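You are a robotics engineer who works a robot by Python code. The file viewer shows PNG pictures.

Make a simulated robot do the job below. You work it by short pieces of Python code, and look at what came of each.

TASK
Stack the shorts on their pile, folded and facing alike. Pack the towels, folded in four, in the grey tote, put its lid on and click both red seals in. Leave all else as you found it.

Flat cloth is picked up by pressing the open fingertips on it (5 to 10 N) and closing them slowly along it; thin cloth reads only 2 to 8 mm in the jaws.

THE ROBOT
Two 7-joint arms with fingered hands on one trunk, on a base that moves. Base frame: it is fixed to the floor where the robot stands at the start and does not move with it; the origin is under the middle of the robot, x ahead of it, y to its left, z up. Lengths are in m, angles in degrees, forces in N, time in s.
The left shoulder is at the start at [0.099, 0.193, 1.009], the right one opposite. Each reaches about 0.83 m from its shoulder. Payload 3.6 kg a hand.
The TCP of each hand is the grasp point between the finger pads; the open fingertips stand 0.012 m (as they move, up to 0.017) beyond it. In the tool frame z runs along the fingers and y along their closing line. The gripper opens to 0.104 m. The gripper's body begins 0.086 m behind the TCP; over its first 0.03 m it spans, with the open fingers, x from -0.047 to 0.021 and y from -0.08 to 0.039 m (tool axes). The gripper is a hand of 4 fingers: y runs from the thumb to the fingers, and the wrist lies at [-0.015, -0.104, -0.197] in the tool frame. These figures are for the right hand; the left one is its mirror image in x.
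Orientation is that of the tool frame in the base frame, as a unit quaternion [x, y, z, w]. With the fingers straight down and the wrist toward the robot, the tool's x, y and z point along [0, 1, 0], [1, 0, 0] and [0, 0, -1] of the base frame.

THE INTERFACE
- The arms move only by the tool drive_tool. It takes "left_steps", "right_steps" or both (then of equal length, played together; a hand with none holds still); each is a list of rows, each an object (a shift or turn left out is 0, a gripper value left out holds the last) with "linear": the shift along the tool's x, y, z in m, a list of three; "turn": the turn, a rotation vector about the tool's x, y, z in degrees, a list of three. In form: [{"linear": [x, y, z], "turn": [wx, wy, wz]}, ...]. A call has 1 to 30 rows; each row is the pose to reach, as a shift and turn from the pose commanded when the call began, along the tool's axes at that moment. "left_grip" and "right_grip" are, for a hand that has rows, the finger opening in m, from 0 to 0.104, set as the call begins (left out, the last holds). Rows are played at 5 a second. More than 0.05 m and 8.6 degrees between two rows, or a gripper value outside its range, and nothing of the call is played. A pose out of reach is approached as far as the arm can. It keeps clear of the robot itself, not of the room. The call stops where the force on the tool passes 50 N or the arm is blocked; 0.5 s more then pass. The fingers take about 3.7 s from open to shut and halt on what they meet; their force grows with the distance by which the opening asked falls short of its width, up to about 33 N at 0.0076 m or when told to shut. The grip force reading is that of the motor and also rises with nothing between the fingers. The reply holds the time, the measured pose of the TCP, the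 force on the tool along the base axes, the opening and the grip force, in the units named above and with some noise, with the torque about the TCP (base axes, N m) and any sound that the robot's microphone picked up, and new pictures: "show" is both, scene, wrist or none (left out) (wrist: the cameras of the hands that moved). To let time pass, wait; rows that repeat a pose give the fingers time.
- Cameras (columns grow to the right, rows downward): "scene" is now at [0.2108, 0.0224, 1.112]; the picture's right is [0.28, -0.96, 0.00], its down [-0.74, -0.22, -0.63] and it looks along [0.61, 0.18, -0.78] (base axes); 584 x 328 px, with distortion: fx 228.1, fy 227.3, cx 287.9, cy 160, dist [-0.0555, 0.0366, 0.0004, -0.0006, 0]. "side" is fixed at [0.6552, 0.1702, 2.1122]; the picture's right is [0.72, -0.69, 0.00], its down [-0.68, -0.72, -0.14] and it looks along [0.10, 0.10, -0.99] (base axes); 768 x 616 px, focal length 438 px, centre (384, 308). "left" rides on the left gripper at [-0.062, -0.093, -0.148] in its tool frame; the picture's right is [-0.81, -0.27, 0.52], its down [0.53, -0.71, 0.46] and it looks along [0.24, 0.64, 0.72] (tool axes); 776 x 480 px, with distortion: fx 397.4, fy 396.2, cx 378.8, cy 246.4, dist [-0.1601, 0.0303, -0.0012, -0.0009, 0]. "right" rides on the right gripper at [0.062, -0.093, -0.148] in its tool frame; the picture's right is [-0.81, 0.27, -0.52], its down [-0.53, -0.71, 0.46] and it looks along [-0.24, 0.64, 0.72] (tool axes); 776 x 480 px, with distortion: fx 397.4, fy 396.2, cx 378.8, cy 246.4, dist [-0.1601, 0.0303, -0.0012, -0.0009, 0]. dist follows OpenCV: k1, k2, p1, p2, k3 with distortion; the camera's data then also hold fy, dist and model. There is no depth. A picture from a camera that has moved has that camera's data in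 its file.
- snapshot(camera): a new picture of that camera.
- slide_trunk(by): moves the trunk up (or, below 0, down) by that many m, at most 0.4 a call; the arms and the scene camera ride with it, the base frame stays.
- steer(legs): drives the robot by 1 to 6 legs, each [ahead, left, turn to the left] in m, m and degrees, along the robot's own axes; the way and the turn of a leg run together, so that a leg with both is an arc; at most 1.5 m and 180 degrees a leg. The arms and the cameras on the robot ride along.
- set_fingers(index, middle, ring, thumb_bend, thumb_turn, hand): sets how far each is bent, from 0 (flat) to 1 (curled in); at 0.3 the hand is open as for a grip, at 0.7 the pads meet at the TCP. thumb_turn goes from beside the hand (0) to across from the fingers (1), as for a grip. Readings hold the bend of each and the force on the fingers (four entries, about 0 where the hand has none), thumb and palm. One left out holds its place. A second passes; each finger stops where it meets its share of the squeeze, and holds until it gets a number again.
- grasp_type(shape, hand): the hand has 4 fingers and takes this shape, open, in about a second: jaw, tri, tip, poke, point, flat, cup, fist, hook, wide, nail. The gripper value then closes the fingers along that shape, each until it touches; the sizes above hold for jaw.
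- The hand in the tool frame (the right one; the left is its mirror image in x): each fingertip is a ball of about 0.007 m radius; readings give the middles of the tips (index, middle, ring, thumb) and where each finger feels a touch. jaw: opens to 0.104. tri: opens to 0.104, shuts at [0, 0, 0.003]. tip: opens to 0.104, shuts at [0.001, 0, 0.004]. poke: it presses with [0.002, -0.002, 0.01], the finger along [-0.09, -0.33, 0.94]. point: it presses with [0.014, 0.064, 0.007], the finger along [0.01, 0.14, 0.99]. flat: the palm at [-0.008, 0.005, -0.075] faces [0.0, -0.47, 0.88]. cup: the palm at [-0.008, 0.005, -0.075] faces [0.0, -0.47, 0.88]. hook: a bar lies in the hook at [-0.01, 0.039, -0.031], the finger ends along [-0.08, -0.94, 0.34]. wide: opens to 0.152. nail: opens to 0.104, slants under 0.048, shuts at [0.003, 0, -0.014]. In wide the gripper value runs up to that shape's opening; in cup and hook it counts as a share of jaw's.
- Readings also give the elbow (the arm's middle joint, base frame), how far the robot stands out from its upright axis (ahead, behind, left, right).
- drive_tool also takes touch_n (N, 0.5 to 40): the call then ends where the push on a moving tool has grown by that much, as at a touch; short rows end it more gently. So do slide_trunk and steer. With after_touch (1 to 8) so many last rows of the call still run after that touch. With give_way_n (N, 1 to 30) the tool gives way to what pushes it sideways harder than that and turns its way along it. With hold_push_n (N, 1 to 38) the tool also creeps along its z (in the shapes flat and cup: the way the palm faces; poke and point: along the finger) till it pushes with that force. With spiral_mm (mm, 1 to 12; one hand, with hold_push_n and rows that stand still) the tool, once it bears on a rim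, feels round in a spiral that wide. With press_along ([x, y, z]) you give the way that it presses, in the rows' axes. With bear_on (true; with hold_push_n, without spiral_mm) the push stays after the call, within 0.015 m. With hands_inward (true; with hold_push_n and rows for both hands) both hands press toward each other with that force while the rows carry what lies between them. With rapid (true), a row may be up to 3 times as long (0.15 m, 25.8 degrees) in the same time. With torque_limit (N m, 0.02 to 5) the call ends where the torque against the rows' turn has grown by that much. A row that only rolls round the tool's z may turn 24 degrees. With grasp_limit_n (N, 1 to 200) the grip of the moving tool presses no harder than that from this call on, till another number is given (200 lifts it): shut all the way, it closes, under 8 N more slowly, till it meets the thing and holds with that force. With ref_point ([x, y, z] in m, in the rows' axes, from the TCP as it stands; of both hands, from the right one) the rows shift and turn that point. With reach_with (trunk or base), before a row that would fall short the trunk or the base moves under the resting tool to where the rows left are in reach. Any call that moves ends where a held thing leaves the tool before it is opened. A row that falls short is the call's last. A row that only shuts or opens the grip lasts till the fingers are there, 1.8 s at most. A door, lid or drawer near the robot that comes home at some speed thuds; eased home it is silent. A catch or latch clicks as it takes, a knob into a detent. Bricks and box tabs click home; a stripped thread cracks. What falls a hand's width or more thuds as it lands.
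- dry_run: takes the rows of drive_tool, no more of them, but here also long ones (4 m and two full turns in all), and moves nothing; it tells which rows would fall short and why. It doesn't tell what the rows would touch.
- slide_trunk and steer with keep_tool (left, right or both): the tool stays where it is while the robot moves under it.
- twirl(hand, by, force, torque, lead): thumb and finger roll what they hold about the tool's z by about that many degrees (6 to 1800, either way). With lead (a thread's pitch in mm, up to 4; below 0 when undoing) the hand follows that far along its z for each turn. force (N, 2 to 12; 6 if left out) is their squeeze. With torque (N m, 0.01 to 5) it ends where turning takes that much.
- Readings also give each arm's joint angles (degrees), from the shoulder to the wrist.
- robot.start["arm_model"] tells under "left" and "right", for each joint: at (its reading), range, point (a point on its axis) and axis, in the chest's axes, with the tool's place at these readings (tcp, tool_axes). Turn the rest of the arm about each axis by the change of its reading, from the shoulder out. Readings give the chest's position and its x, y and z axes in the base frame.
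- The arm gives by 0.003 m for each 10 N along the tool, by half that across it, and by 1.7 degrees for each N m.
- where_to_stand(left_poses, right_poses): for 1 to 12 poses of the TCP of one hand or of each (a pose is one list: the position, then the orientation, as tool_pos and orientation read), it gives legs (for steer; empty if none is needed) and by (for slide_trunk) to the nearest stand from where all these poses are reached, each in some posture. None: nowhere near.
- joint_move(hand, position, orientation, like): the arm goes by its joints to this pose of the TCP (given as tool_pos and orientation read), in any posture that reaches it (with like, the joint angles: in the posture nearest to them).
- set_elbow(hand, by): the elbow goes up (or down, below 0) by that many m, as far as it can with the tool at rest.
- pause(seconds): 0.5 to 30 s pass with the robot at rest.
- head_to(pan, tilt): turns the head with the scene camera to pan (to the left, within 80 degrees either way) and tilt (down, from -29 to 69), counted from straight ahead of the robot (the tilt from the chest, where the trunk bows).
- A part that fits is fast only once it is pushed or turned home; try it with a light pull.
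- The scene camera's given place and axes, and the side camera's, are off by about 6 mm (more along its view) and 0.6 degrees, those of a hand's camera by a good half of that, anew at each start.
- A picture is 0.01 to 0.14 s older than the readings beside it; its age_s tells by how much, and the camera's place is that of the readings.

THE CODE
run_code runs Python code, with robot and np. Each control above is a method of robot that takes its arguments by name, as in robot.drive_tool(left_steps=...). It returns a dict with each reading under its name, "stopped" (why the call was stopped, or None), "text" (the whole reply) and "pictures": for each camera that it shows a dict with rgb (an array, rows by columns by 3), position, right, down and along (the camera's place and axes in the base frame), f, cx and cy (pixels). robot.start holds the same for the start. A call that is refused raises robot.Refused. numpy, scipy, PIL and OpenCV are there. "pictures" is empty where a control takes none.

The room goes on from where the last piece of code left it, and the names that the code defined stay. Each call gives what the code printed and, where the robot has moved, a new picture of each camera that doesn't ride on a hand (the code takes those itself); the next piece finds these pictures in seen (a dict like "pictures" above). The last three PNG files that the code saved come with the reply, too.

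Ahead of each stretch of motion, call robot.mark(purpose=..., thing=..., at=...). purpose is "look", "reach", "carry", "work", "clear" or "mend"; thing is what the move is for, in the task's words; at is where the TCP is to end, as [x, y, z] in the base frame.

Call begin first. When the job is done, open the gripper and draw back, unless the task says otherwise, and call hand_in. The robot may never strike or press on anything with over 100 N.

Request:
begin()

```text
The code runs in /workdir/runs/start0.
clock: 0.0
left_tool_pos: [0.5063, 0.2577, 1.0403]
left_orientation: [0.707, 0.707, 0.0, 0.0]
left_wrist_force: [0.0, 0.0, 0.0]
left_ft_torque: [0.0, 0.0, 0.0]
left_gripper_width: 0.1037
left_finger_force: 0.2
left_shape: jaw
left_bend: [0.3, 0.3, 0.3, 0.3, 0.97]
left_finger forces: [0.0, 0.1, 0.0, 0.1, 0.1, 0.0]
left_fingertips: [[-0.0059, 0.0574, 0.0023], [0.0101, 0.0585, 0.0043], [0.028, 0.0596, -0.0001], [0.0001, -0.0594, 0.002]]
left_joint angles: [150.1, 63.5, -72.1, 111.2, 85.8, -97.0, 46.4]
left_elbow: [0.247, 0.46, 1.08]
right_tool_pos: [0.419, -0.1744, 1.0309]
right_orientation: [0.707, 0.707, 0.001, -0.001]
right_wrist_force: [0.0, 0.0, 0.0]
right_ft_torque: [0.0, 0.0, 0.0]
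right_gripper_width: 0.1037
right_finger_force: 0.1
right_shape: jaw
right_bend: [0.3, 0.3, 0.3, 0.3, 0.97]
right_finger forces: [0.1, 0.0, 0.0, 0.0, 0.0, 0.1]
right_fingertips: [[0.006, 0.058, 0.0034], [-0.0111, 0.0591, 0.0045], [-0.0279, 0.0595, 0.0006], [0.0007, -0.0588, 0.0019]]
right_joint angles: [154.9, 58.6, -69.2, 129.9, -85.7, 102.8, -109.0]
right_elbow: [0.259, -0.445, 1.103]
trunk travel left (down, up): [-0.236, 0.3]
robot x, y, heading: [0.0024, -0.002, 0.3]
stands out: [0.58, 0.29, 0.53, 0.51]
chest position: [0.0834, -0.0, 1.0207]
chest axes: [[0.7935, 0.0, -0.6085], [0.0, 1.0, 0.0], [0.6085, 0.0, 0.7935]]
head pan, tilt: [16.3, 50.8]
at 0 s; pictures: scene, side
```

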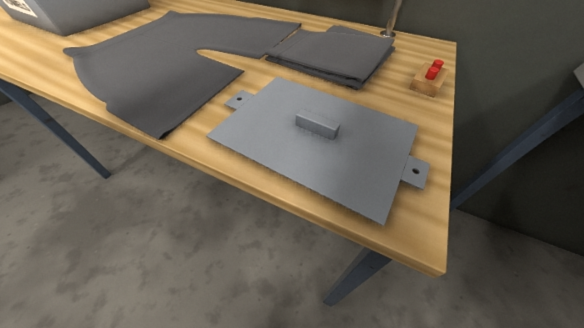

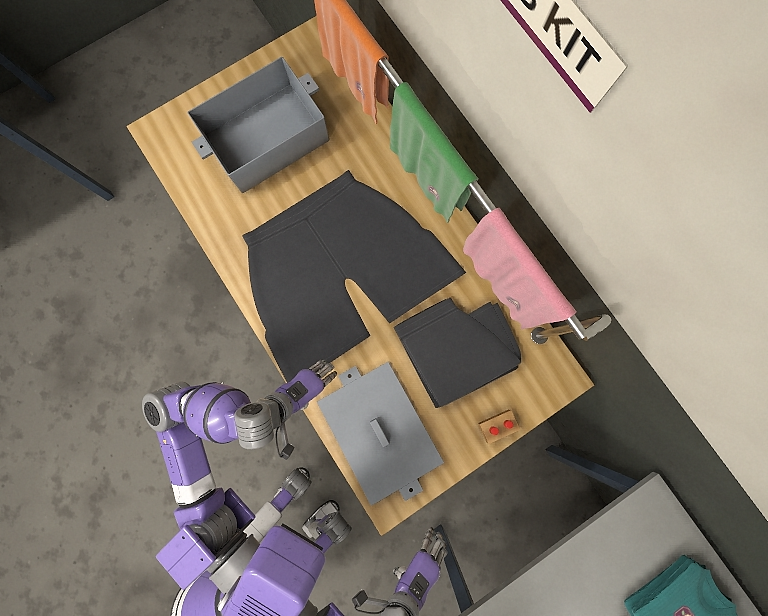

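```python
import numpy as np, cv2, json
from PIL import Image
s=robot.start
for k,v in s.items():
    if k not in('pictures','text'): print(k, v if k!='arm_model' else json.dumps(v)[:3000])
for k,p in s['pictures'].items():
    print(k,{a:b for a,b in p.items() if a!='rgb'})
def up(img,box,f,name):
    x0,y0,x1,y1=box
    c=img[y0:y1,x0:x1]
    Image.fromarray(cv2.resize(c,None,fx=f,fy=f,interpolation=cv2.INTER_CUBIC)).save(name)
side=s['pictures']['side']['rgb']
up(side,(220,150,620,540),3,'a.png')
up(side,(110,0,510,260),3,'b.png')
up(s['pictures']['scene']['rgb'],(0,0,584,328),2.4,'c.png')
```

```text
stopped None
clock 0.0
left_tool_pos [0.5063, 0.2577, 1.0403]
left_orientation [0.707, 0.707, 0.0, 0.0]
left_wrist_force [0.0, 0.0, 0.0]
left_ft_torque [0.0, 0.0, 0.0]
left_gripper_width 0.1037
left_finger_force 0.2
left_shape jaw
left_bend [0.3, 0.3, 0.3, 0.3, 0.97]
left_finger forces [0.0, 0.1, 0.0, 0.1, 0.1, 0.0]
left_fingertips [[-0.0059, 0.0574, 0.0023], [0.0101, 0.0585, 0.0043], [0.028, 0.0596, -0.0001], [0.0001, -0.0594, 0.002]]
left_joint angles [150.1, 63.5, -72.1, 111.2, 85.8, -97.0, 46.4]
left_elbow [0.247, 0.46, 1.08]
right_tool_pos [0.419, -0.1744, 1.0309]
right_orientation [0.707, 0.707, 0.001, -0.001]
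right_wrist_force [0.0, 0.0, 0.0]
right_ft_torque [0.0, 0.0, 0.0]
right_gripper_width 0.1037
right_finger_force 0.1
right_shape jaw
right_bend [0.3, 0.3, 0.3, 0.3, 0.97]
right_finger forces [0.1, 0.0, 0.0, 0.0, 0.0, 0.1]
right_fingertips [[0.006, 0.058, 0.0034], [-0.0111, 0.0591, 0.0045], [-0.0279, 0.0595, 0.0006], [0.0007, -0.0588, 0.0019]]
right_joint angles [154.9, 58.6, -69.2, 129.9, -85.7, 102.8, -109.0]
right_elbow [0.259, -0.445, 1.103]
trunk travel left (down, up) [-0.236, 0.3]
robot x, y, heading [0.0024, -0.002, 0.3]
stands out [0.58, 0.29, 0.53, 0.51]
chest position [0.0834, -0.0, 1.0207]
chest axes [[0.7935, 0.0, -0.6085], [0.0, 1.0, 0.0], [0.6085, 0.0, 0.7935]]
head pan, tilt [16.3, 50.8]
arm_model {"left": {"at": [150.11, 63.55, -72.07, 111.15, 85.84, -96.96, 46.39], "range": [[-66.0, 170.0], [-23.0, 147.0], [-147.0, 147.0], [2.0, 144.0], [-164.0, 164.0], [-115.0, 115.0], [-172.0, 172.0]], "point": [[0.02, 0.1246, 0.0], [0.02, 0.1926, 0.0], [0.0408, 0.2764, 0.0361], [0.0938, 0.4596, 0.1465], [0.1077, 0.4133, 0.2302], [0.1208, 0.2726, 0.3658], [0.1738, 0.2726, 0.3511]], "axis": [[0.0, -1.0, 0.0], [-0.867, 0.0, 0.4983], [-0.222, -0.8953, -0.3862], [0.9623, -0.1372, -0.2351], [-0.0668, 0.7183, -0.6925], [-0.1933, -0.6902, -0.6973], [-0.9636, -0.0004, 0.2675]], "slides": [false, false, false, false, false, false, false], "tcp": [0.3237, 0.2577, 0.2729], "tool_axes": [[-0.0006, 1.0, -0.0006], [0.7935, 0.0009, 0.6085], [0.6085, -0.0001, -0.7935]]}, "right": {"at": [154.95, 58.64, -69.17, 129.94, -85.67, 102.84, -109.05], "range": [[-66.0, 170.0], [-23.0, 147.0], [-147.0, 147.0], [2.0, 144.0], [-164.0, 164.0], [-115.0, 115.0], [-172.0, 172.0]], "point": [[0.02, -0.1246, 0.0], [0.02, -0.1926, 0.0], [0.0406, -0.2725, 0.0441], [0.0892, -0.4448, 0.1726], [0.0825, -0.3699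, 0.2333], [0.0572, -0.1895, 0.3052], [0.1102, -0.1895, 0.2905]], "axis": [[0.0, -1.0, 0.0], [0.9059, 0.0, -0.4234], [0.2204, -0.8539, 0.4715], [-0.9753, -0.185, 0.1207], [-0.1293, 0.9212, 0.367], [-0.2523, 0.3274, -0.9106], [0.9637, 0.0003, -0.2669]], "slides": [false, false, false, false, false, false, false], "tcp": [0.2602, -0.1744, 0.2124], "tool_axes": [[0.0, 1.0, 0.0012], [0.7931, -0.0007, 0.6091], [0.6091, 0.0009, -0.7931]]}}
scene {'position': array([0.2108, 0.0224, 1.112 ]), 'right': array([ 0.2808, -0.9598,  0.    ]), 'down': array([-0.744 , -0.2177, -0.6317]), 'along': array([ 0.6063,  0.1774, -0.7752]), 'f': 228.1, 'cx': 287.9, 'cy': 160.0, 'fy': 227.3, 'dist': array([-0.0555,  0.0366,  0.0004, -0.0006,  0.    ]), 'model': 'radial', 'age_s': 0.043}
right {'position': array([ 0.3254, -0.112 ,  1.1785]), 'right': array([ 0.2739, -0.8108,  0.5173]), 'down': array([-0.713 , -0.5323, -0.4565]), 'along': array([ 0.6454, -0.2438, -0.7239]), 'f': 397.4, 'cx': 378.8, 'cy': 246.4, 'fy': 396.2, 'dist': array([-0.1601,  0.0303, -0.0012, -0.0009,  0.    ]), 'model': 'radial', 'age_s': 0.041}
left {'position': array([0.4139, 0.1966, 1.1879]), 'right': array([-0.2739, -0.811 , -0.5171]), 'down': array([-0.7136,  0.5317, -0.456 ]), 'along': array([ 0.6447,  0.2442, -0.7244]), 'f': 397.4, 'cx': 378.8, 'cy': 246.4, 'fy': 396.2, 'dist': array([-0.1601,  0.0303, -0.0012, -0.0009,  0.    ]), 'model': 'radial', 'age_s': 0.042}
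side {'position': array([0.6552, 0.1702, 2.1122]), 'right': array([ 0.7248, -0.6889,  0.    ]), 'down': array([-0.6818, -0.7173, -0.1437]), 'along': array([ 0.099 ,  0.1041, -0.9896]), 'f': 438.4, 'cx': 384.0, 'cy': 308.0, 'age_s': 0.024}
at 0 s; pictures: a.png, b.png, c.png
```

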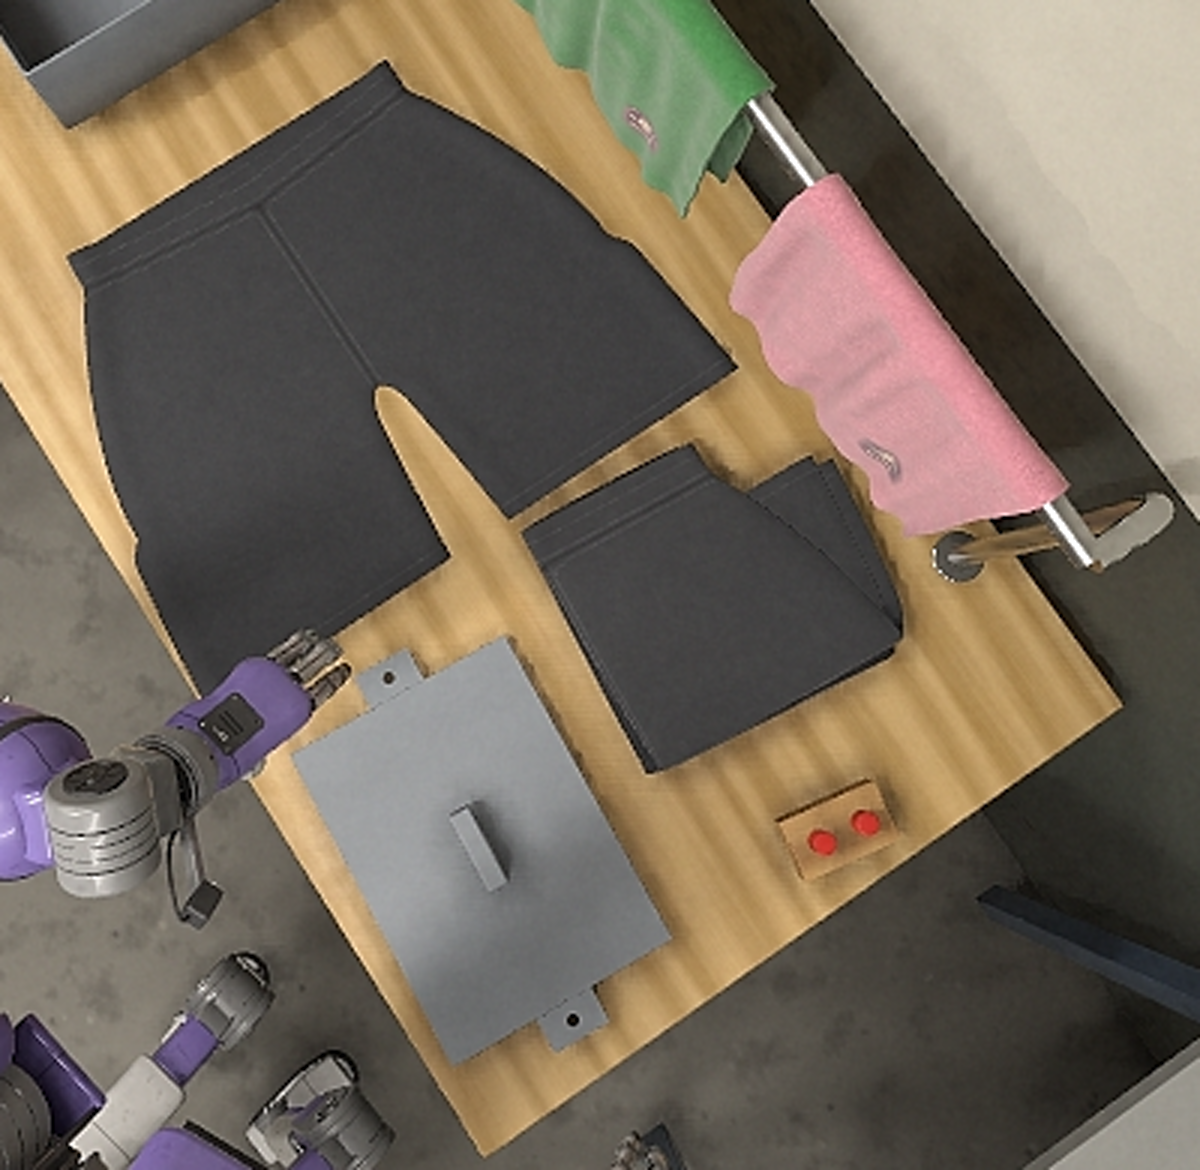

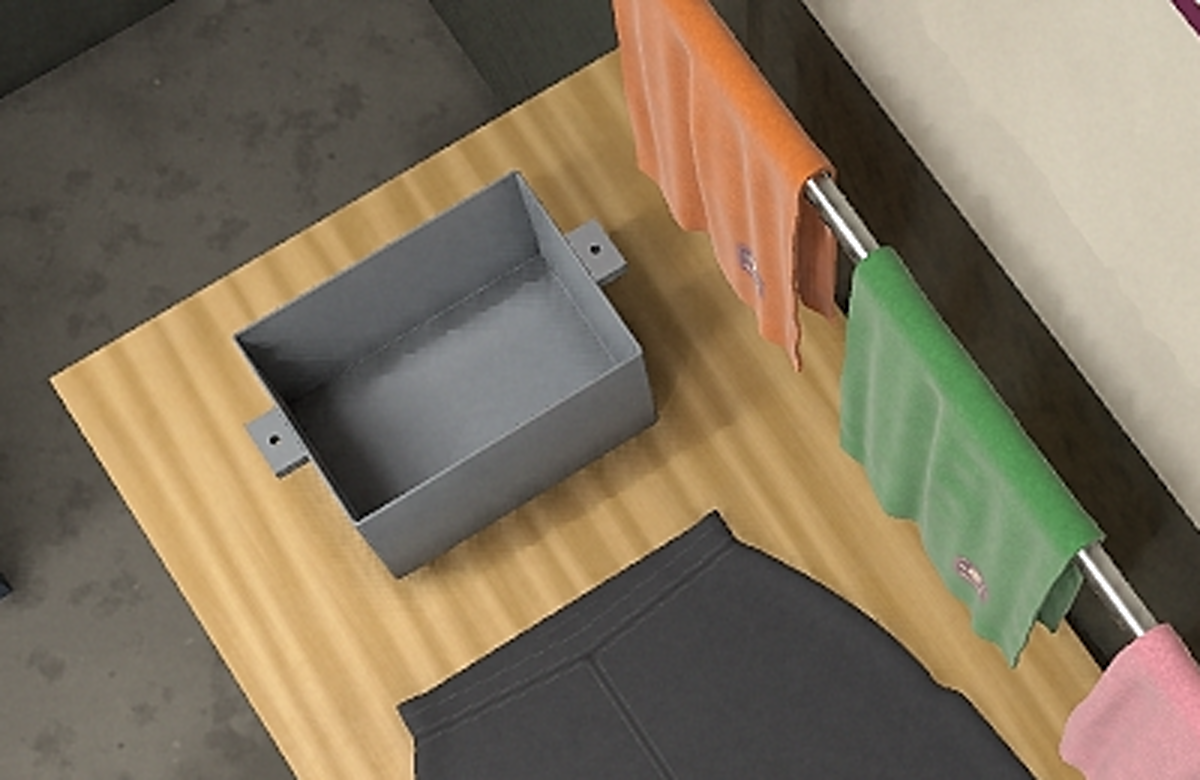

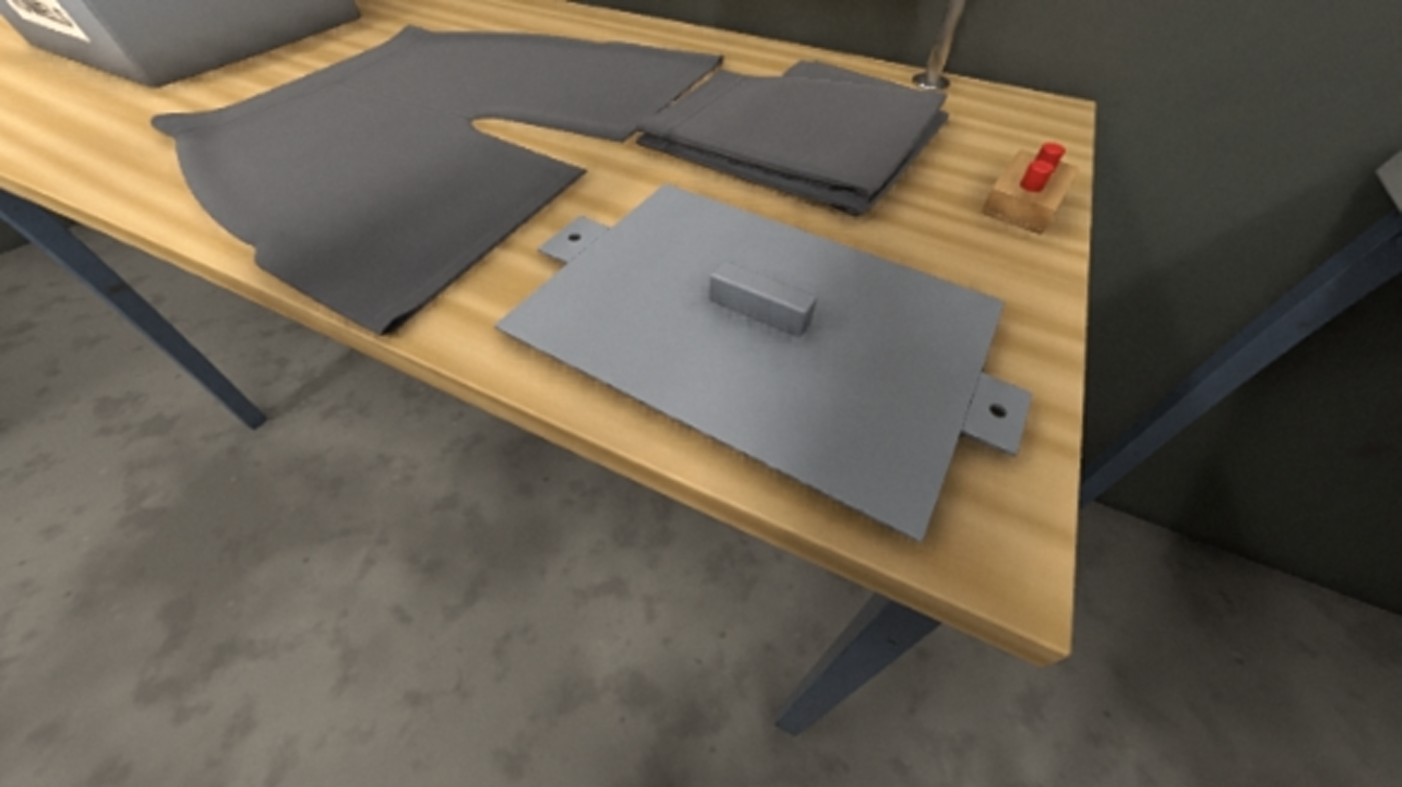

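```python
P0=s['pictures']
Image.fromarray(cv2.resize(P0['left']['rgb'],None,fx=1.7,fy=1.7,interpolation=cv2.INTER_CUBIC)).save('a.png')
Image.fromarray(cv2.resize(P0['right']['rgb'],None,fx=1.7,fy=1.7,interpolation=cv2.INTER_CUBIC)).save('b.png')
up(side,(430,400,768,616),3,'c.png')
def Kd(c):
    K=np.array([[c['f'],0,c['cx']],[0,c.get('fy',c['f']),c['cy']],[0,0,1.]])
    return K,np.array(c.get('dist',np.zeros(5)),float)
def ray(c,u,v):
    K,d=Kd(c)
    p=cv2.undistortPointsIter(np.array([[[u,v]]],float),K,d,None,None,(3,100,1e-9))[0,0]
    r=p[0]*np.array(c['right'])+p[1]*np.array(c['down'])+np.array(c['along'])
    return np.array(c['position']),r/np.linalg.norm(r)
def onz(c,u,v,z):
    o,r=ray(c,u,v); return o+r*(z-o[2])/r[2]
def proj(c,P):
    K,d=Kd(c); P=np.atleast_2d(np.array(P,float))
    R=np.array([c['right'],c['down'],c['along']]); Q=(P-np.array(c['position']))@R.T
    return cv2.projectPoints(Q,np.zeros(3),np.zeros(3),K,d)[0][:,0]
def tri(*obs):
    A=np.zeros((3,3));b=np.zeros(3);rs=[]
    for c,u,v in obs:
        o,r=ray(c,u,v);M=np.eye(3)-np.outer(r,r);A+=M;b+=M@o;rs.append((o,M))
    X=np.linalg.solve(A,b)
    return X.round(4),[round(float(np.linalg.norm(M@(X-o))),4) for o,M in rs]
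S,C=P0['side'],P0['scene']
def A(x,y): return (S,220+x/3-.33,150+y/3-.33)
def Cc(x,y): return (C,x/2.4-.29,y/2.4-.29)
for n,a,c in [('table near right',(484,1156),(1070,655)),('table far right',(1123,705),(1095,101)),('lid c1',(452,1064),(920,541)),('lid c2',(670,937),(1003,301)),('lid c3',(507,636),(665,185)),('lid c4',(294,754),(497,326)),('hole r',(573,1020),(997,410)),('hole l',(388,678),(574,237)),('seal1',(822,843),(1042,167)),('seal2',(866,823),(1052,149)),('crotch',(380,388),(472,123)),('hem in near',(450,553),(586,171)),('waist far',(387,61),(409,26)),('waist near',(67,258),(151,121)),('hem far',(738,367),(723,57))]:
    print(n,tri(A(*a),Cc(*c)))
```

```text
table near right (array([ 0.3347, -0.1547,  0.7951]), [0.0002, 0.0002])
table far right (array([ 1.0786, -0.285 ,  0.7981]), [0.0002, 0.0002])
lid c1 (array([ 0.3722, -0.0709,  0.8082]), [0.001, 0.001])
lid c2 (array([ 0.6016, -0.1298,  0.8131]), [0.0005, 0.0005])
lid c3 (array([0.684 , 0.185 , 0.8168]), [0.0035, 0.0035])
lid c4 (array([0.4559, 0.2446, 0.8189]), [0.004, 0.004])
hole r (array([ 0.4828, -0.1195,  0.8122]), [0.0016, 0.0016])
hole l (array([0.5723, 0.2341, 0.8214]), [0.0025, 0.0025])
seal1 (array([ 0.7648, -0.1602,  0.8497]), [0.0007, 0.0007])
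seal2 (array([ 0.8079, -0.1755,  0.8485]), [0.0, 0.0])
crotch (array([0.7618, 0.4529, 0.8116]), [0.0036, 0.0036])
hem in near (array([0.7001, 0.2813, 0.8084]), [0.0014, 0.0014])
waist far (array([1.0009, 0.7002, 0.8231]), [0.0047, 0.0047])
waist near (array([0.623 , 0.7609, 0.8343]), [0.0018, 0.0018])
hem far (array([1.0405, 0.2172, 0.8122]), [0.001, 0.001])
at 0 s; pictures: a.png, b.png, c.png
```

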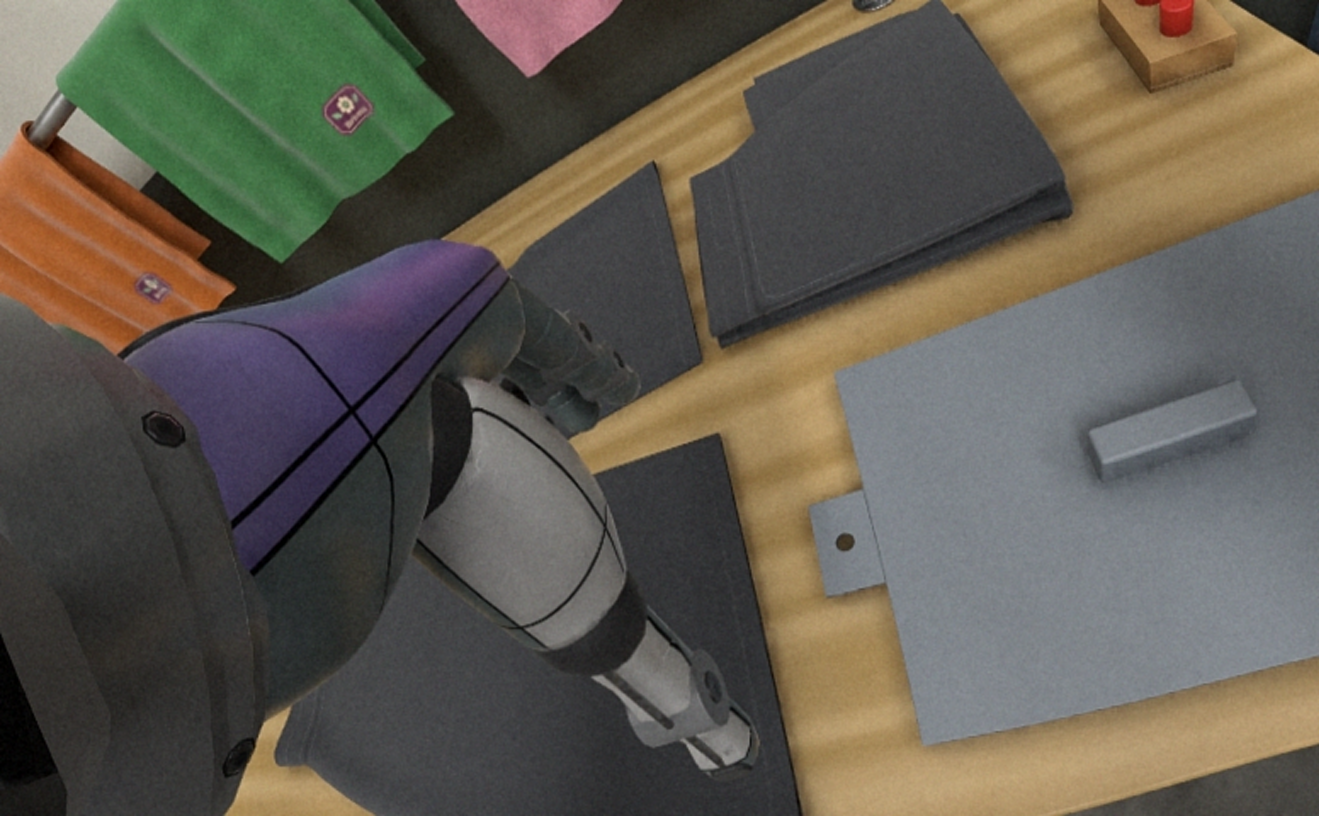

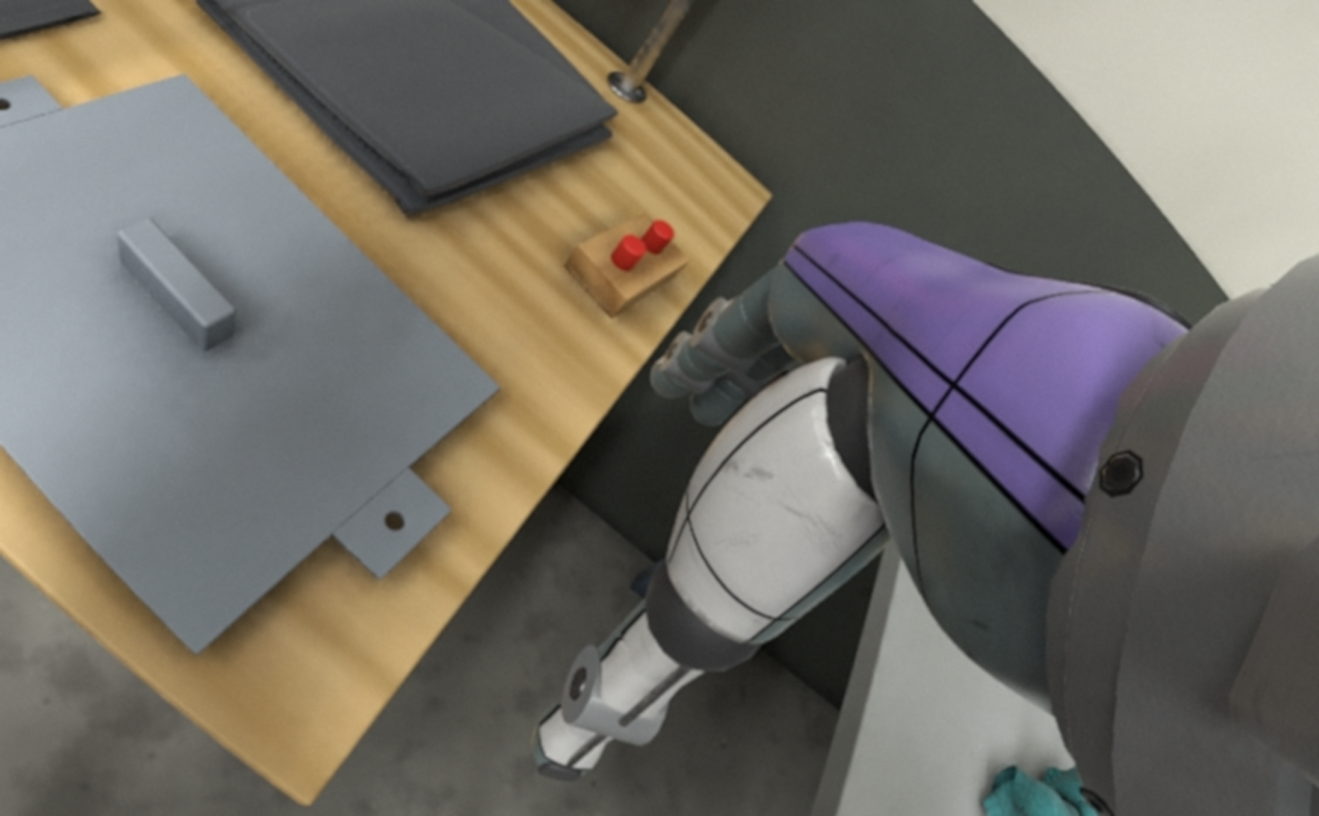

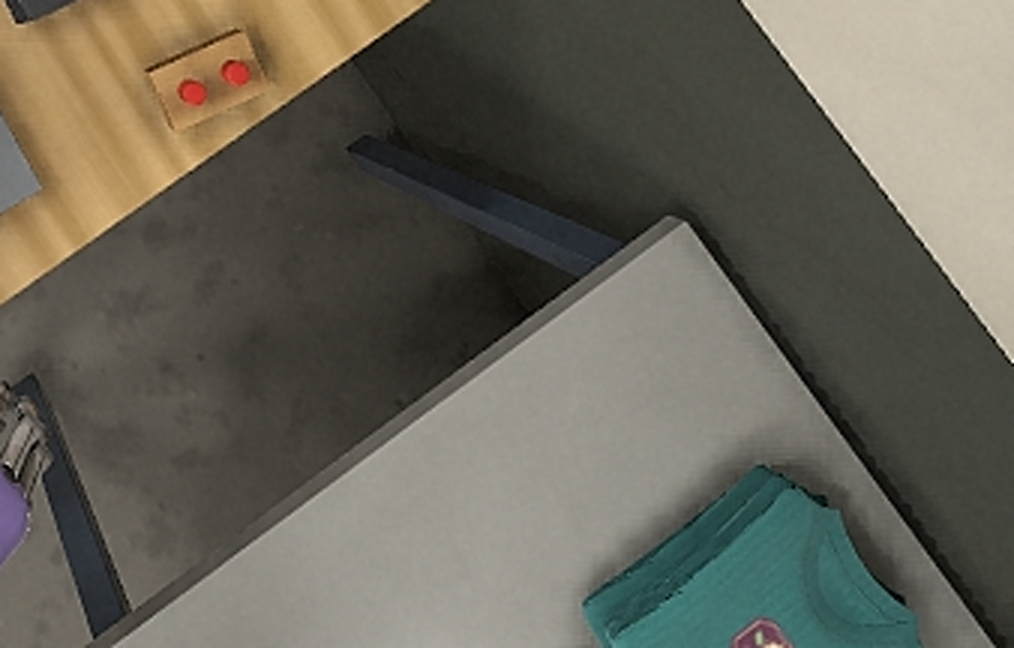

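```python
import time, os
def B(x,y): return (S,110+x/3-.33,y/3-.33)
for z in (0.797,):
    nr=onz(*A(484,1156),z);fr=onz(*A(1123,705),z);nl=onz(*B(50,379),z);fl=onz(*B(620,48),z)
    print(nr,fr,nl,fl)
    print(np.degrees(np.arctan2(*(fr-nr)[1::-1])),np.degrees(np.arctan2(*(nl-nr)[1::-1])),np.degrees(np.arctan2(*(fl-nl)[1::-1])),np.linalg.norm(nl-nr),np.linalg.norm(fr-nr))
L,Rr=P0['left'],P0['right']
def Lc(x,y): return (L,x/1.7-.2,y/1.7-.2)
def Rc(x,y): return (Rr,x/1.7-.2,y/1.7-.2)
for n,o in [('tnr',[A(484,1156),Cc(1070,655),Rc(310,805)]),('tfr',[A(1123,705),Cc(1095,101),Rc(772,195)]),
 ('lid c1',[A(452,1064),Cc(920,541),Rc(197,652)]),('lid c2',[A(670,937),Cc(1003,301),Rc(500,387)]),
 ('lid c3',[A(507,636),Cc(665,185),Rc(184,75),Lc(836,372)]),('lid c4',[A(294,754),Cc(497,326),Lc(924,745)]),
 ('hole r',[A(573,1020),Cc(997,410),Rc(394,521)]),('hole l',[A(388,678),Cc(574,237),Lc(845,542),Rc(3,104)]),
 ('green corner r',[A(683,216),Lc(453,114)]),('green logo',[A(641,127),Lc(347,108)]),('orange logo',[B(750,270),Lc(152,288)]),('orange corner',[B(800,372),Lc(235,288)]),('pink corner',[A(730,300),Lc(530,76)]),
 ('green top left',[B(868,257),Lc(60,85)]),('green corner l',[B(841,445),Lc(280,261)]),('green back r',[B(1055,630),Lc(424,62)]),('orange back r',[B(835,317),Lc(208,243)])]:
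    print(n,tri(*o))
print(os.cpu_count())
```

```text
[ 0.33506722 -0.15440565  0.797     ] [ 1.07897259 -0.2851795   0.797     ] [0.59304321 1.31119672 0.797     ] [1.30525921 1.18366845 0.797     ]
-9.970361716286675 80.01703426354055 -10.15171008464721 1.4881337049625356 0.7553125119888392
tnr (array([ 0.3357, -0.1537,  0.7962]), [0.0011, 0.0013, 0.0023])
tfr (array([ 1.0783, -0.2856,  0.8007]), [0.0017, 0.0024, 0.0037])
lid c1 (array([ 0.3732, -0.0706,  0.809 ]), [0.0016, 0.0015, 0.0021])
lid c2 (array([ 0.6023, -0.1304,  0.8136]), [0.0008, 0.0012, 0.0017])
lid c3 (array([0.6854, 0.1843, 0.8149]), [0.0026, 0.0047, 0.0028, 0.0016])
lid c4 (array([0.4577, 0.2454, 0.8185]), [0.004, 0.0046, 0.0029])
hole r (array([ 0.4832, -0.1191,  0.8129]), [0.0018, 0.0015, 0.001])
hole l (array([0.5756, 0.2332, 0.8173]), [0.0026, 0.0054, 0.0025, 0.0056])
green corner r (array([1.0559, 0.3398, 0.9739]), [0.0031, 0.0031])
green logo (array([1.0626, 0.4099, 1.0408]), [0.004, 0.004])
orange logo (array([1.1225, 0.748 , 1.0413]), [0.0054, 0.0054])
orange corner (array([1.1134, 0.677 , 0.9758]), [0.0045, 0.0045])
pink corner (array([1.0347, 0.2581, 0.9628]), [0.0014, 0.0014])
green top left (array([1.1097, 0.5959, 1.2287]), [0.0033, 0.0033])
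green corner l (array([1.0936, 0.6012, 0.9683]), [0.0044, 0.0044])
green back r (array([1.0894, 0.332 , 1.0184]), [0.0021, 0.0021])
orange back r (array([1.1537, 0.673 , 1.0226]), [0.0043, 0.0043])
2
at 0 s; pictures: none, as the robot has not moved
```

```python
TH=np.radians(-10.0); O=np.array([0.335,-0.154,0.])
U=np.array([np.cos(TH),np.sin(TH),0]);V=np.array([-np.sin(TH),np.cos(TH),0]);Z=np.array([0,0,1.])
RT=np.array([U,V,Z]).T
def W(u,v=None,z=None):
    p=np.array(u if v is None else [u,v,z],float); return O+p@RT.T
def T(p): return ((np.array(p,float)-O)@RT)
def top(c,z,ur=(-0.05,0.85),vr=(-0.05,1.55),res=0.00115,name='a.png',grid=0.1,gam=1.0,marks=None):
    us=np.arange(ur[1],ur[0],-res);vs=np.arange(vr[1],vr[0],-res)
    uu,vv=np.meshgrid(us,vs,indexing='ij')
    P=W(np.stack([uu.ravel(),vv.ravel(),np.full(uu.size,z)],1))
    R=np.array([c['right'],c['down'],c['along']]); Q=(P-np.array(c['position']))@R.T
    K,d=Kd(c); x=Q[:,0]/Q[:,2];y=Q[:,1]/Q[:,2];r2=x*x+y*y
    f=1+d[0]*r2+d[1]*r2*r2
    xd=x*f+2*d[2]*x*y+d[3]*(r2+2*x*x);yd=y*f+d[2]*(r2+2*y*y)+2*d[3]*x*y
    mx=(K[0,0]*xd+K[0,2]);my=(K[1,1]*yd+K[1,2]);bad=(Q[:,2]<=0.01)|(r2>3.5);mx[bad]=-10
    im=cv2.remap(c['rgb'],mx.reshape(uu.shape).astype('f4'),my.reshape(uu.shape).astype('f4'),cv2.INTER_CUBIC)
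    if gam!=1: im=(255*(im/255.)**gam).astype('u1')
    if grid:
        ov=im.copy()
        for g in np.arange(np.ceil(ur[0]/grid)*grid,ur[1],grid):
            y=int(round((ur[1]-g)/res));cv2.line(ov,(0,y),(im.shape[1],y),(0,255,255),1);cv2.putText(im,'%.2f'%g,(2,y-2),0,0.45,(255,255,0),1);cv2.putText(ov,'%.2f'%g,(2,y-2),0,0.45,(255,255,0),1)
        for g in np.arange(np.ceil(vr[0]/grid)*grid,vr[1],grid):
            x=int(round((vr[1]-g)/res));cv2.line(ov,(x,0),(x,im.shape[0]),(0,255,255),1);cv2.putText(im,'%.2f'%g,(x+2,12),0,0.45,(255,255,0),1);cv2.putText(ov,'%.2f'%g,(x+2,12),0,0.45,(255,255,0),1)
        im=cv2.addWeighted(im,0.75,ov,0.25,0)
    for m in (marks or []):
        cv2.circle(im,(int(round((vr[1]-m[1])/res)),int(round((ur[1]-m[0])/res))),4,(255,0,0),1)
    if name: Image.fromarray(im).save(name)
    return im
top(S,0.80,gam=0.8)
top(L,0.815,ur=(0.3,0.8),vr=(0.1,0.55),res=0.0005,name='b.png',gam=0.6,grid=0.05)
up((255*(L['rgb']/255.)**0.6).astype('u1'),(380,0,660,220),5,'c.png')
```

```text
at 0 s; pictures: a.png, b.png, c.png
```

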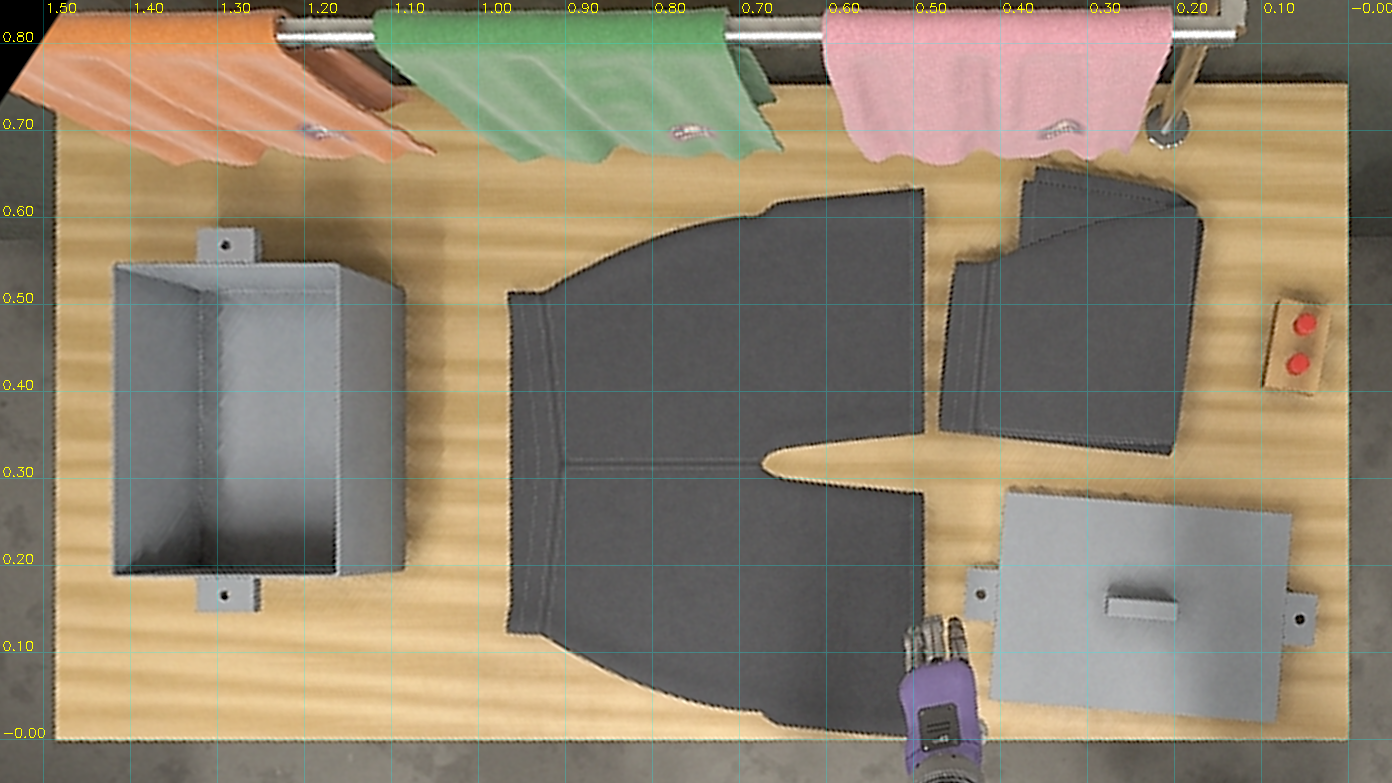

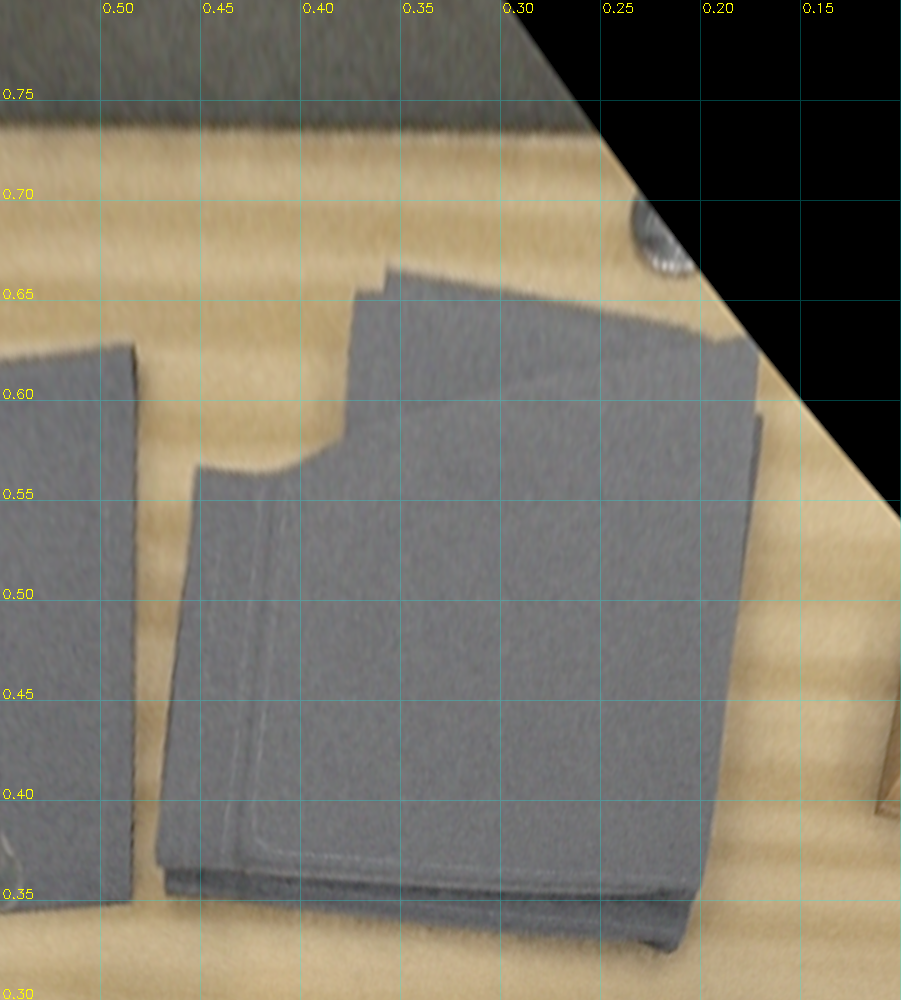

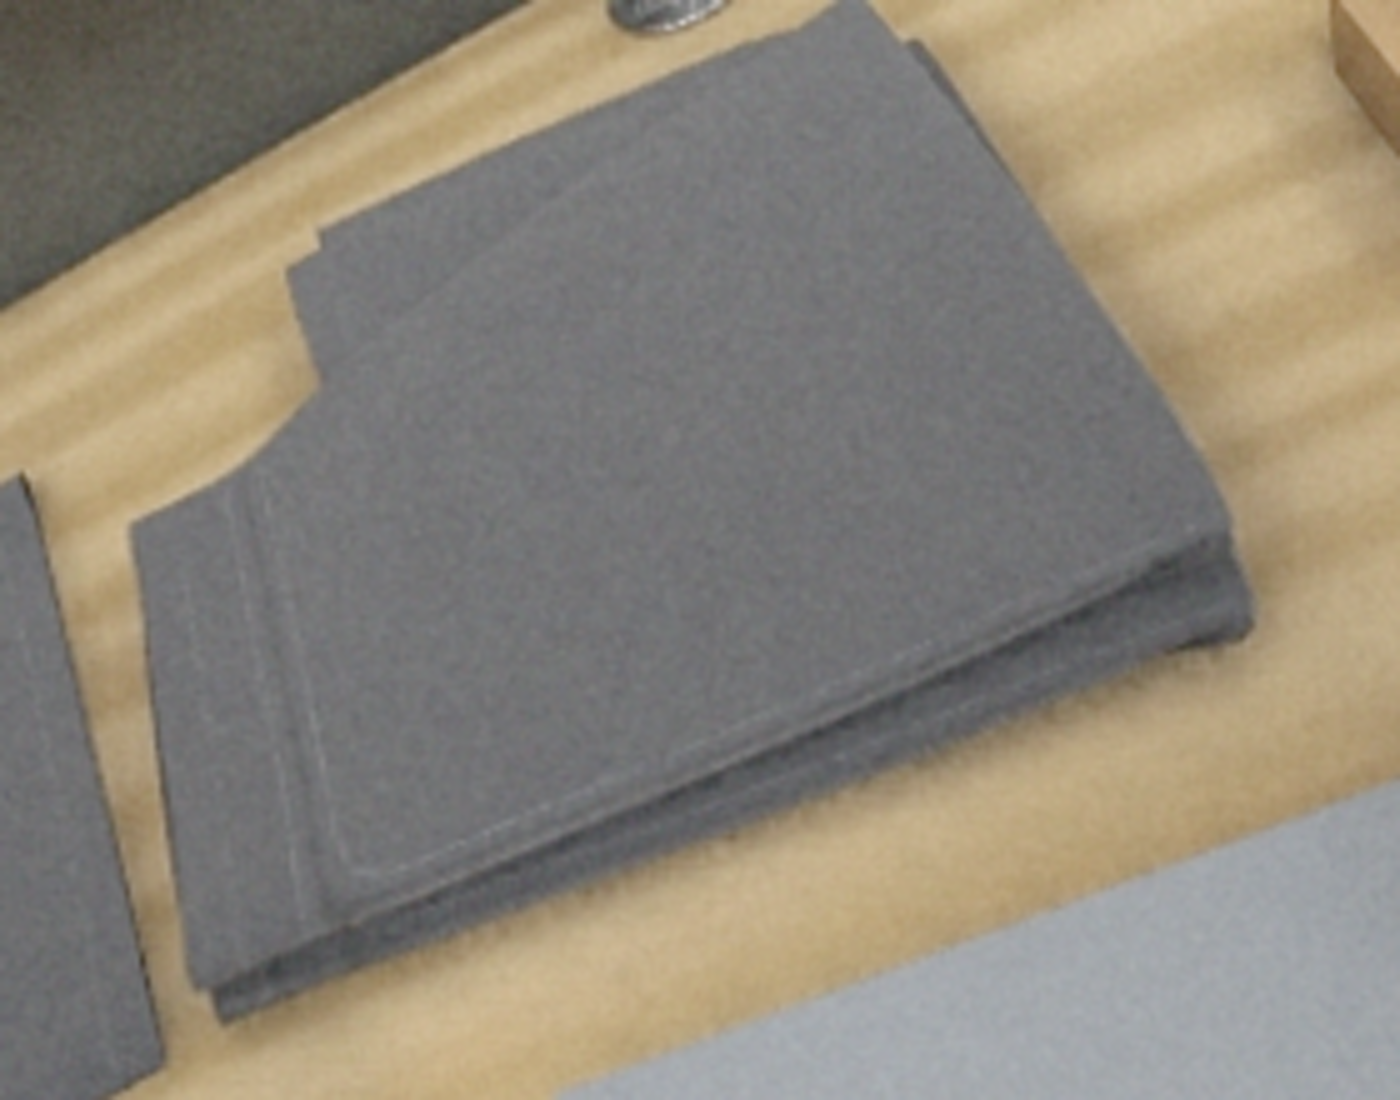

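```python
from scipy.spatial.transform import Rotation as Rot
R0=np.array([[0,1,0],[1,0,0],[0,0,-1.]]).T  # columns: tool axes (table frame), fingers down, wrist toward robot
def ORI(yaw=0,pitch=0,roll=0):
    """table frame: yaw about up (left +), pitch: fingertips swing forward (+), roll about forward axis"""
    return RT@Rot.from_euler('z',yaw,degrees=True).as_matrix()@Rot.from_euler('x',roll,degrees=True).as_matrix()@Rot.from_euler('y',-pitch,degrees=True).as_matrix()@R0
def pose(u,v,z,yaw=0,pitch=0,roll=0): return list(W(u,v,z))+list(Rot.from_matrix(ORI(yaw,pitch,roll)).as_quat())
def stand(**k):
    r=robot.where_to_stand(**k); return r
r=stand(left_poses=[pose(0.14,0.94,0.81),pose(0.49,0.94,0.81)],right_poses=[pose(0.04,0.52,0.81),pose(0.6,0.52,0.81)])
print({k:v for k,v in r.items() if k not in('pictures',)})
for u in (0.5,0.6,0.7,0.8,0.9):
    r=stand(left_poses=[pose(u,0.9,0.81)],right_poses=[pose(u,0.55,0.81)]); print(u,r.get('legs'),r.get('by'),r['text'][:300])
up(side,(100,330,480,616),3.4,'a.png')
```

```text
{'stopped': None, 'text': 'legs: [[0.45, 0.75, 0.0]]\nby: 0.2', 'legs': [[0.45, 0.75, 0.0]], 'by': 0.2}
0.5 [[0.375, 0.3, 0.0]] 0.1 legs: [[0.375, 0.3, 0.0]]
by: 0.1
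0.6 [[0.45, 0.6, 0.0]] 0.1 legs: [[0.45, 0.6, 0.0]]
by: 0.1
0.7 [[0.45, 0.525, 0.0], [0.0, 0.0, -15.0]] 0.1 legs: [[0.45, 0.525, 0.0], [0.0, 0.0, -15.0]]
by: 0.1
0.8 None None legs: None
by: None
0.9 None None legs: None
by: None
at 0 s; pictures: scene, side, a.png
```

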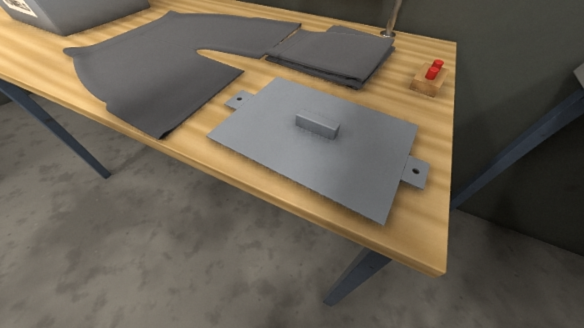

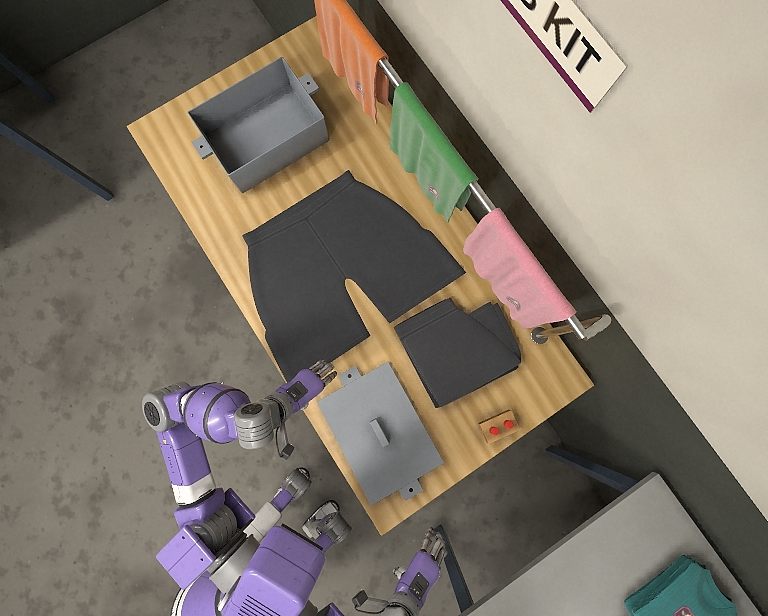

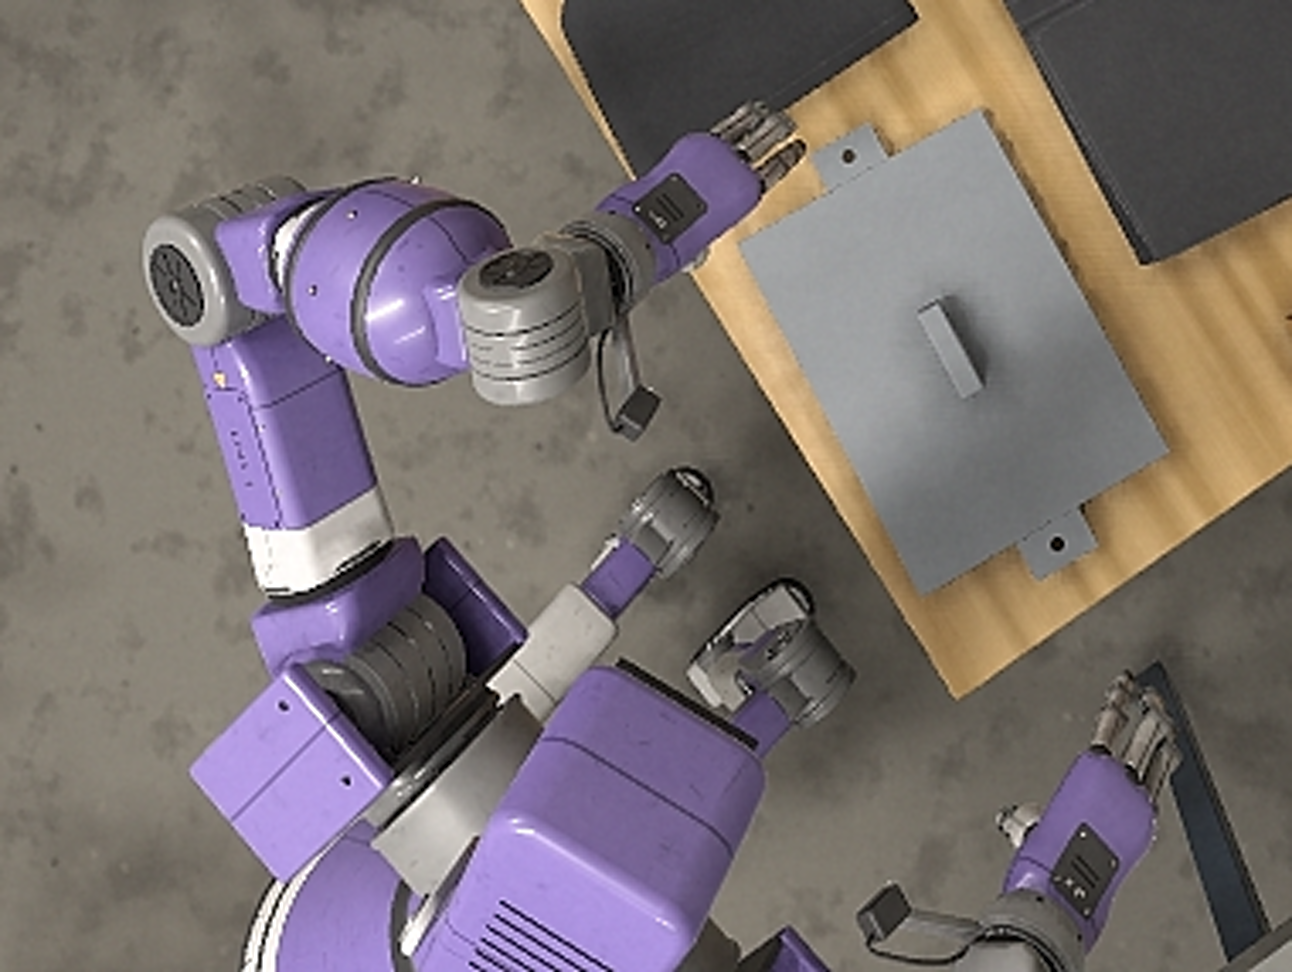

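```python
def res_stand(r):
    if r['legs'] is None: return None
    x=y=h=0
    for a,l,t in r['legs']:
        x+=a*np.cos(np.radians(h))-l*np.sin(np.radians(h)); y+=a*np.sin(np.radians(h))+l*np.cos(np.radians(h)); h+=t
    return T([x,y,0])[:2].round(3),h+10,r['by']
t0=time.time()
for z in (0.82,1.0,1.25):
  for u in (0.55,0.62,0.68,0.72,0.76,0.8,0.85):
    r=stand(left_poses=[pose(u,0.92,z)],right_poses=[pose(u,0.53,z)]); print(z,u,res_stand(r),round(time.time()-t0,1))
```

```text
0.82 0.55 (array([-0.065,  0.602]), 10.0, 0.0) 0.2
0.82 0.62 (array([-0.005,  0.689]), -5.0, 0.1) 0.4
0.82 0.68 (array([-0.005,  0.689]), -5.0, 0.1) 0.7
0.82 0.72 (array([-0.005,  0.689]), -5.0, 0.1) 0.9
0.82 0.76 None 1.1
0.82 0.8 None 1.2
0.82 0.85 None 1.4
1.0 0.55 (array([-0.052,  0.528]), -5.0, 0.1) 1.6
1.0 0.62 (array([0.021, 0.541]), -5.0, 0.2) 1.8
1.0 0.68 (array([-0.005,  0.689]), -5.0, 0.1) 2.0
1.0 0.72 (array([-0.005,  0.689]), -5.0, 0.1) 2.2
1.0 0.76 None 2.4
1.0 0.8 None 2.6
1.0 0.85 None 2.7
1.25 0.55 (array([0.021, 0.541]), -5.0, 0.2) 2.9
1.25 0.62 (array([0.008, 0.615]), 10.0, 0.2) 3.1
1.25 0.68 None 3.2
1.25 0.72 None 3.4
1.25 0.76 None 3.5
1.25 0.8 None 3.7
1.25 0.85 None 3.8
at 0 s; pictures: scene, side
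```

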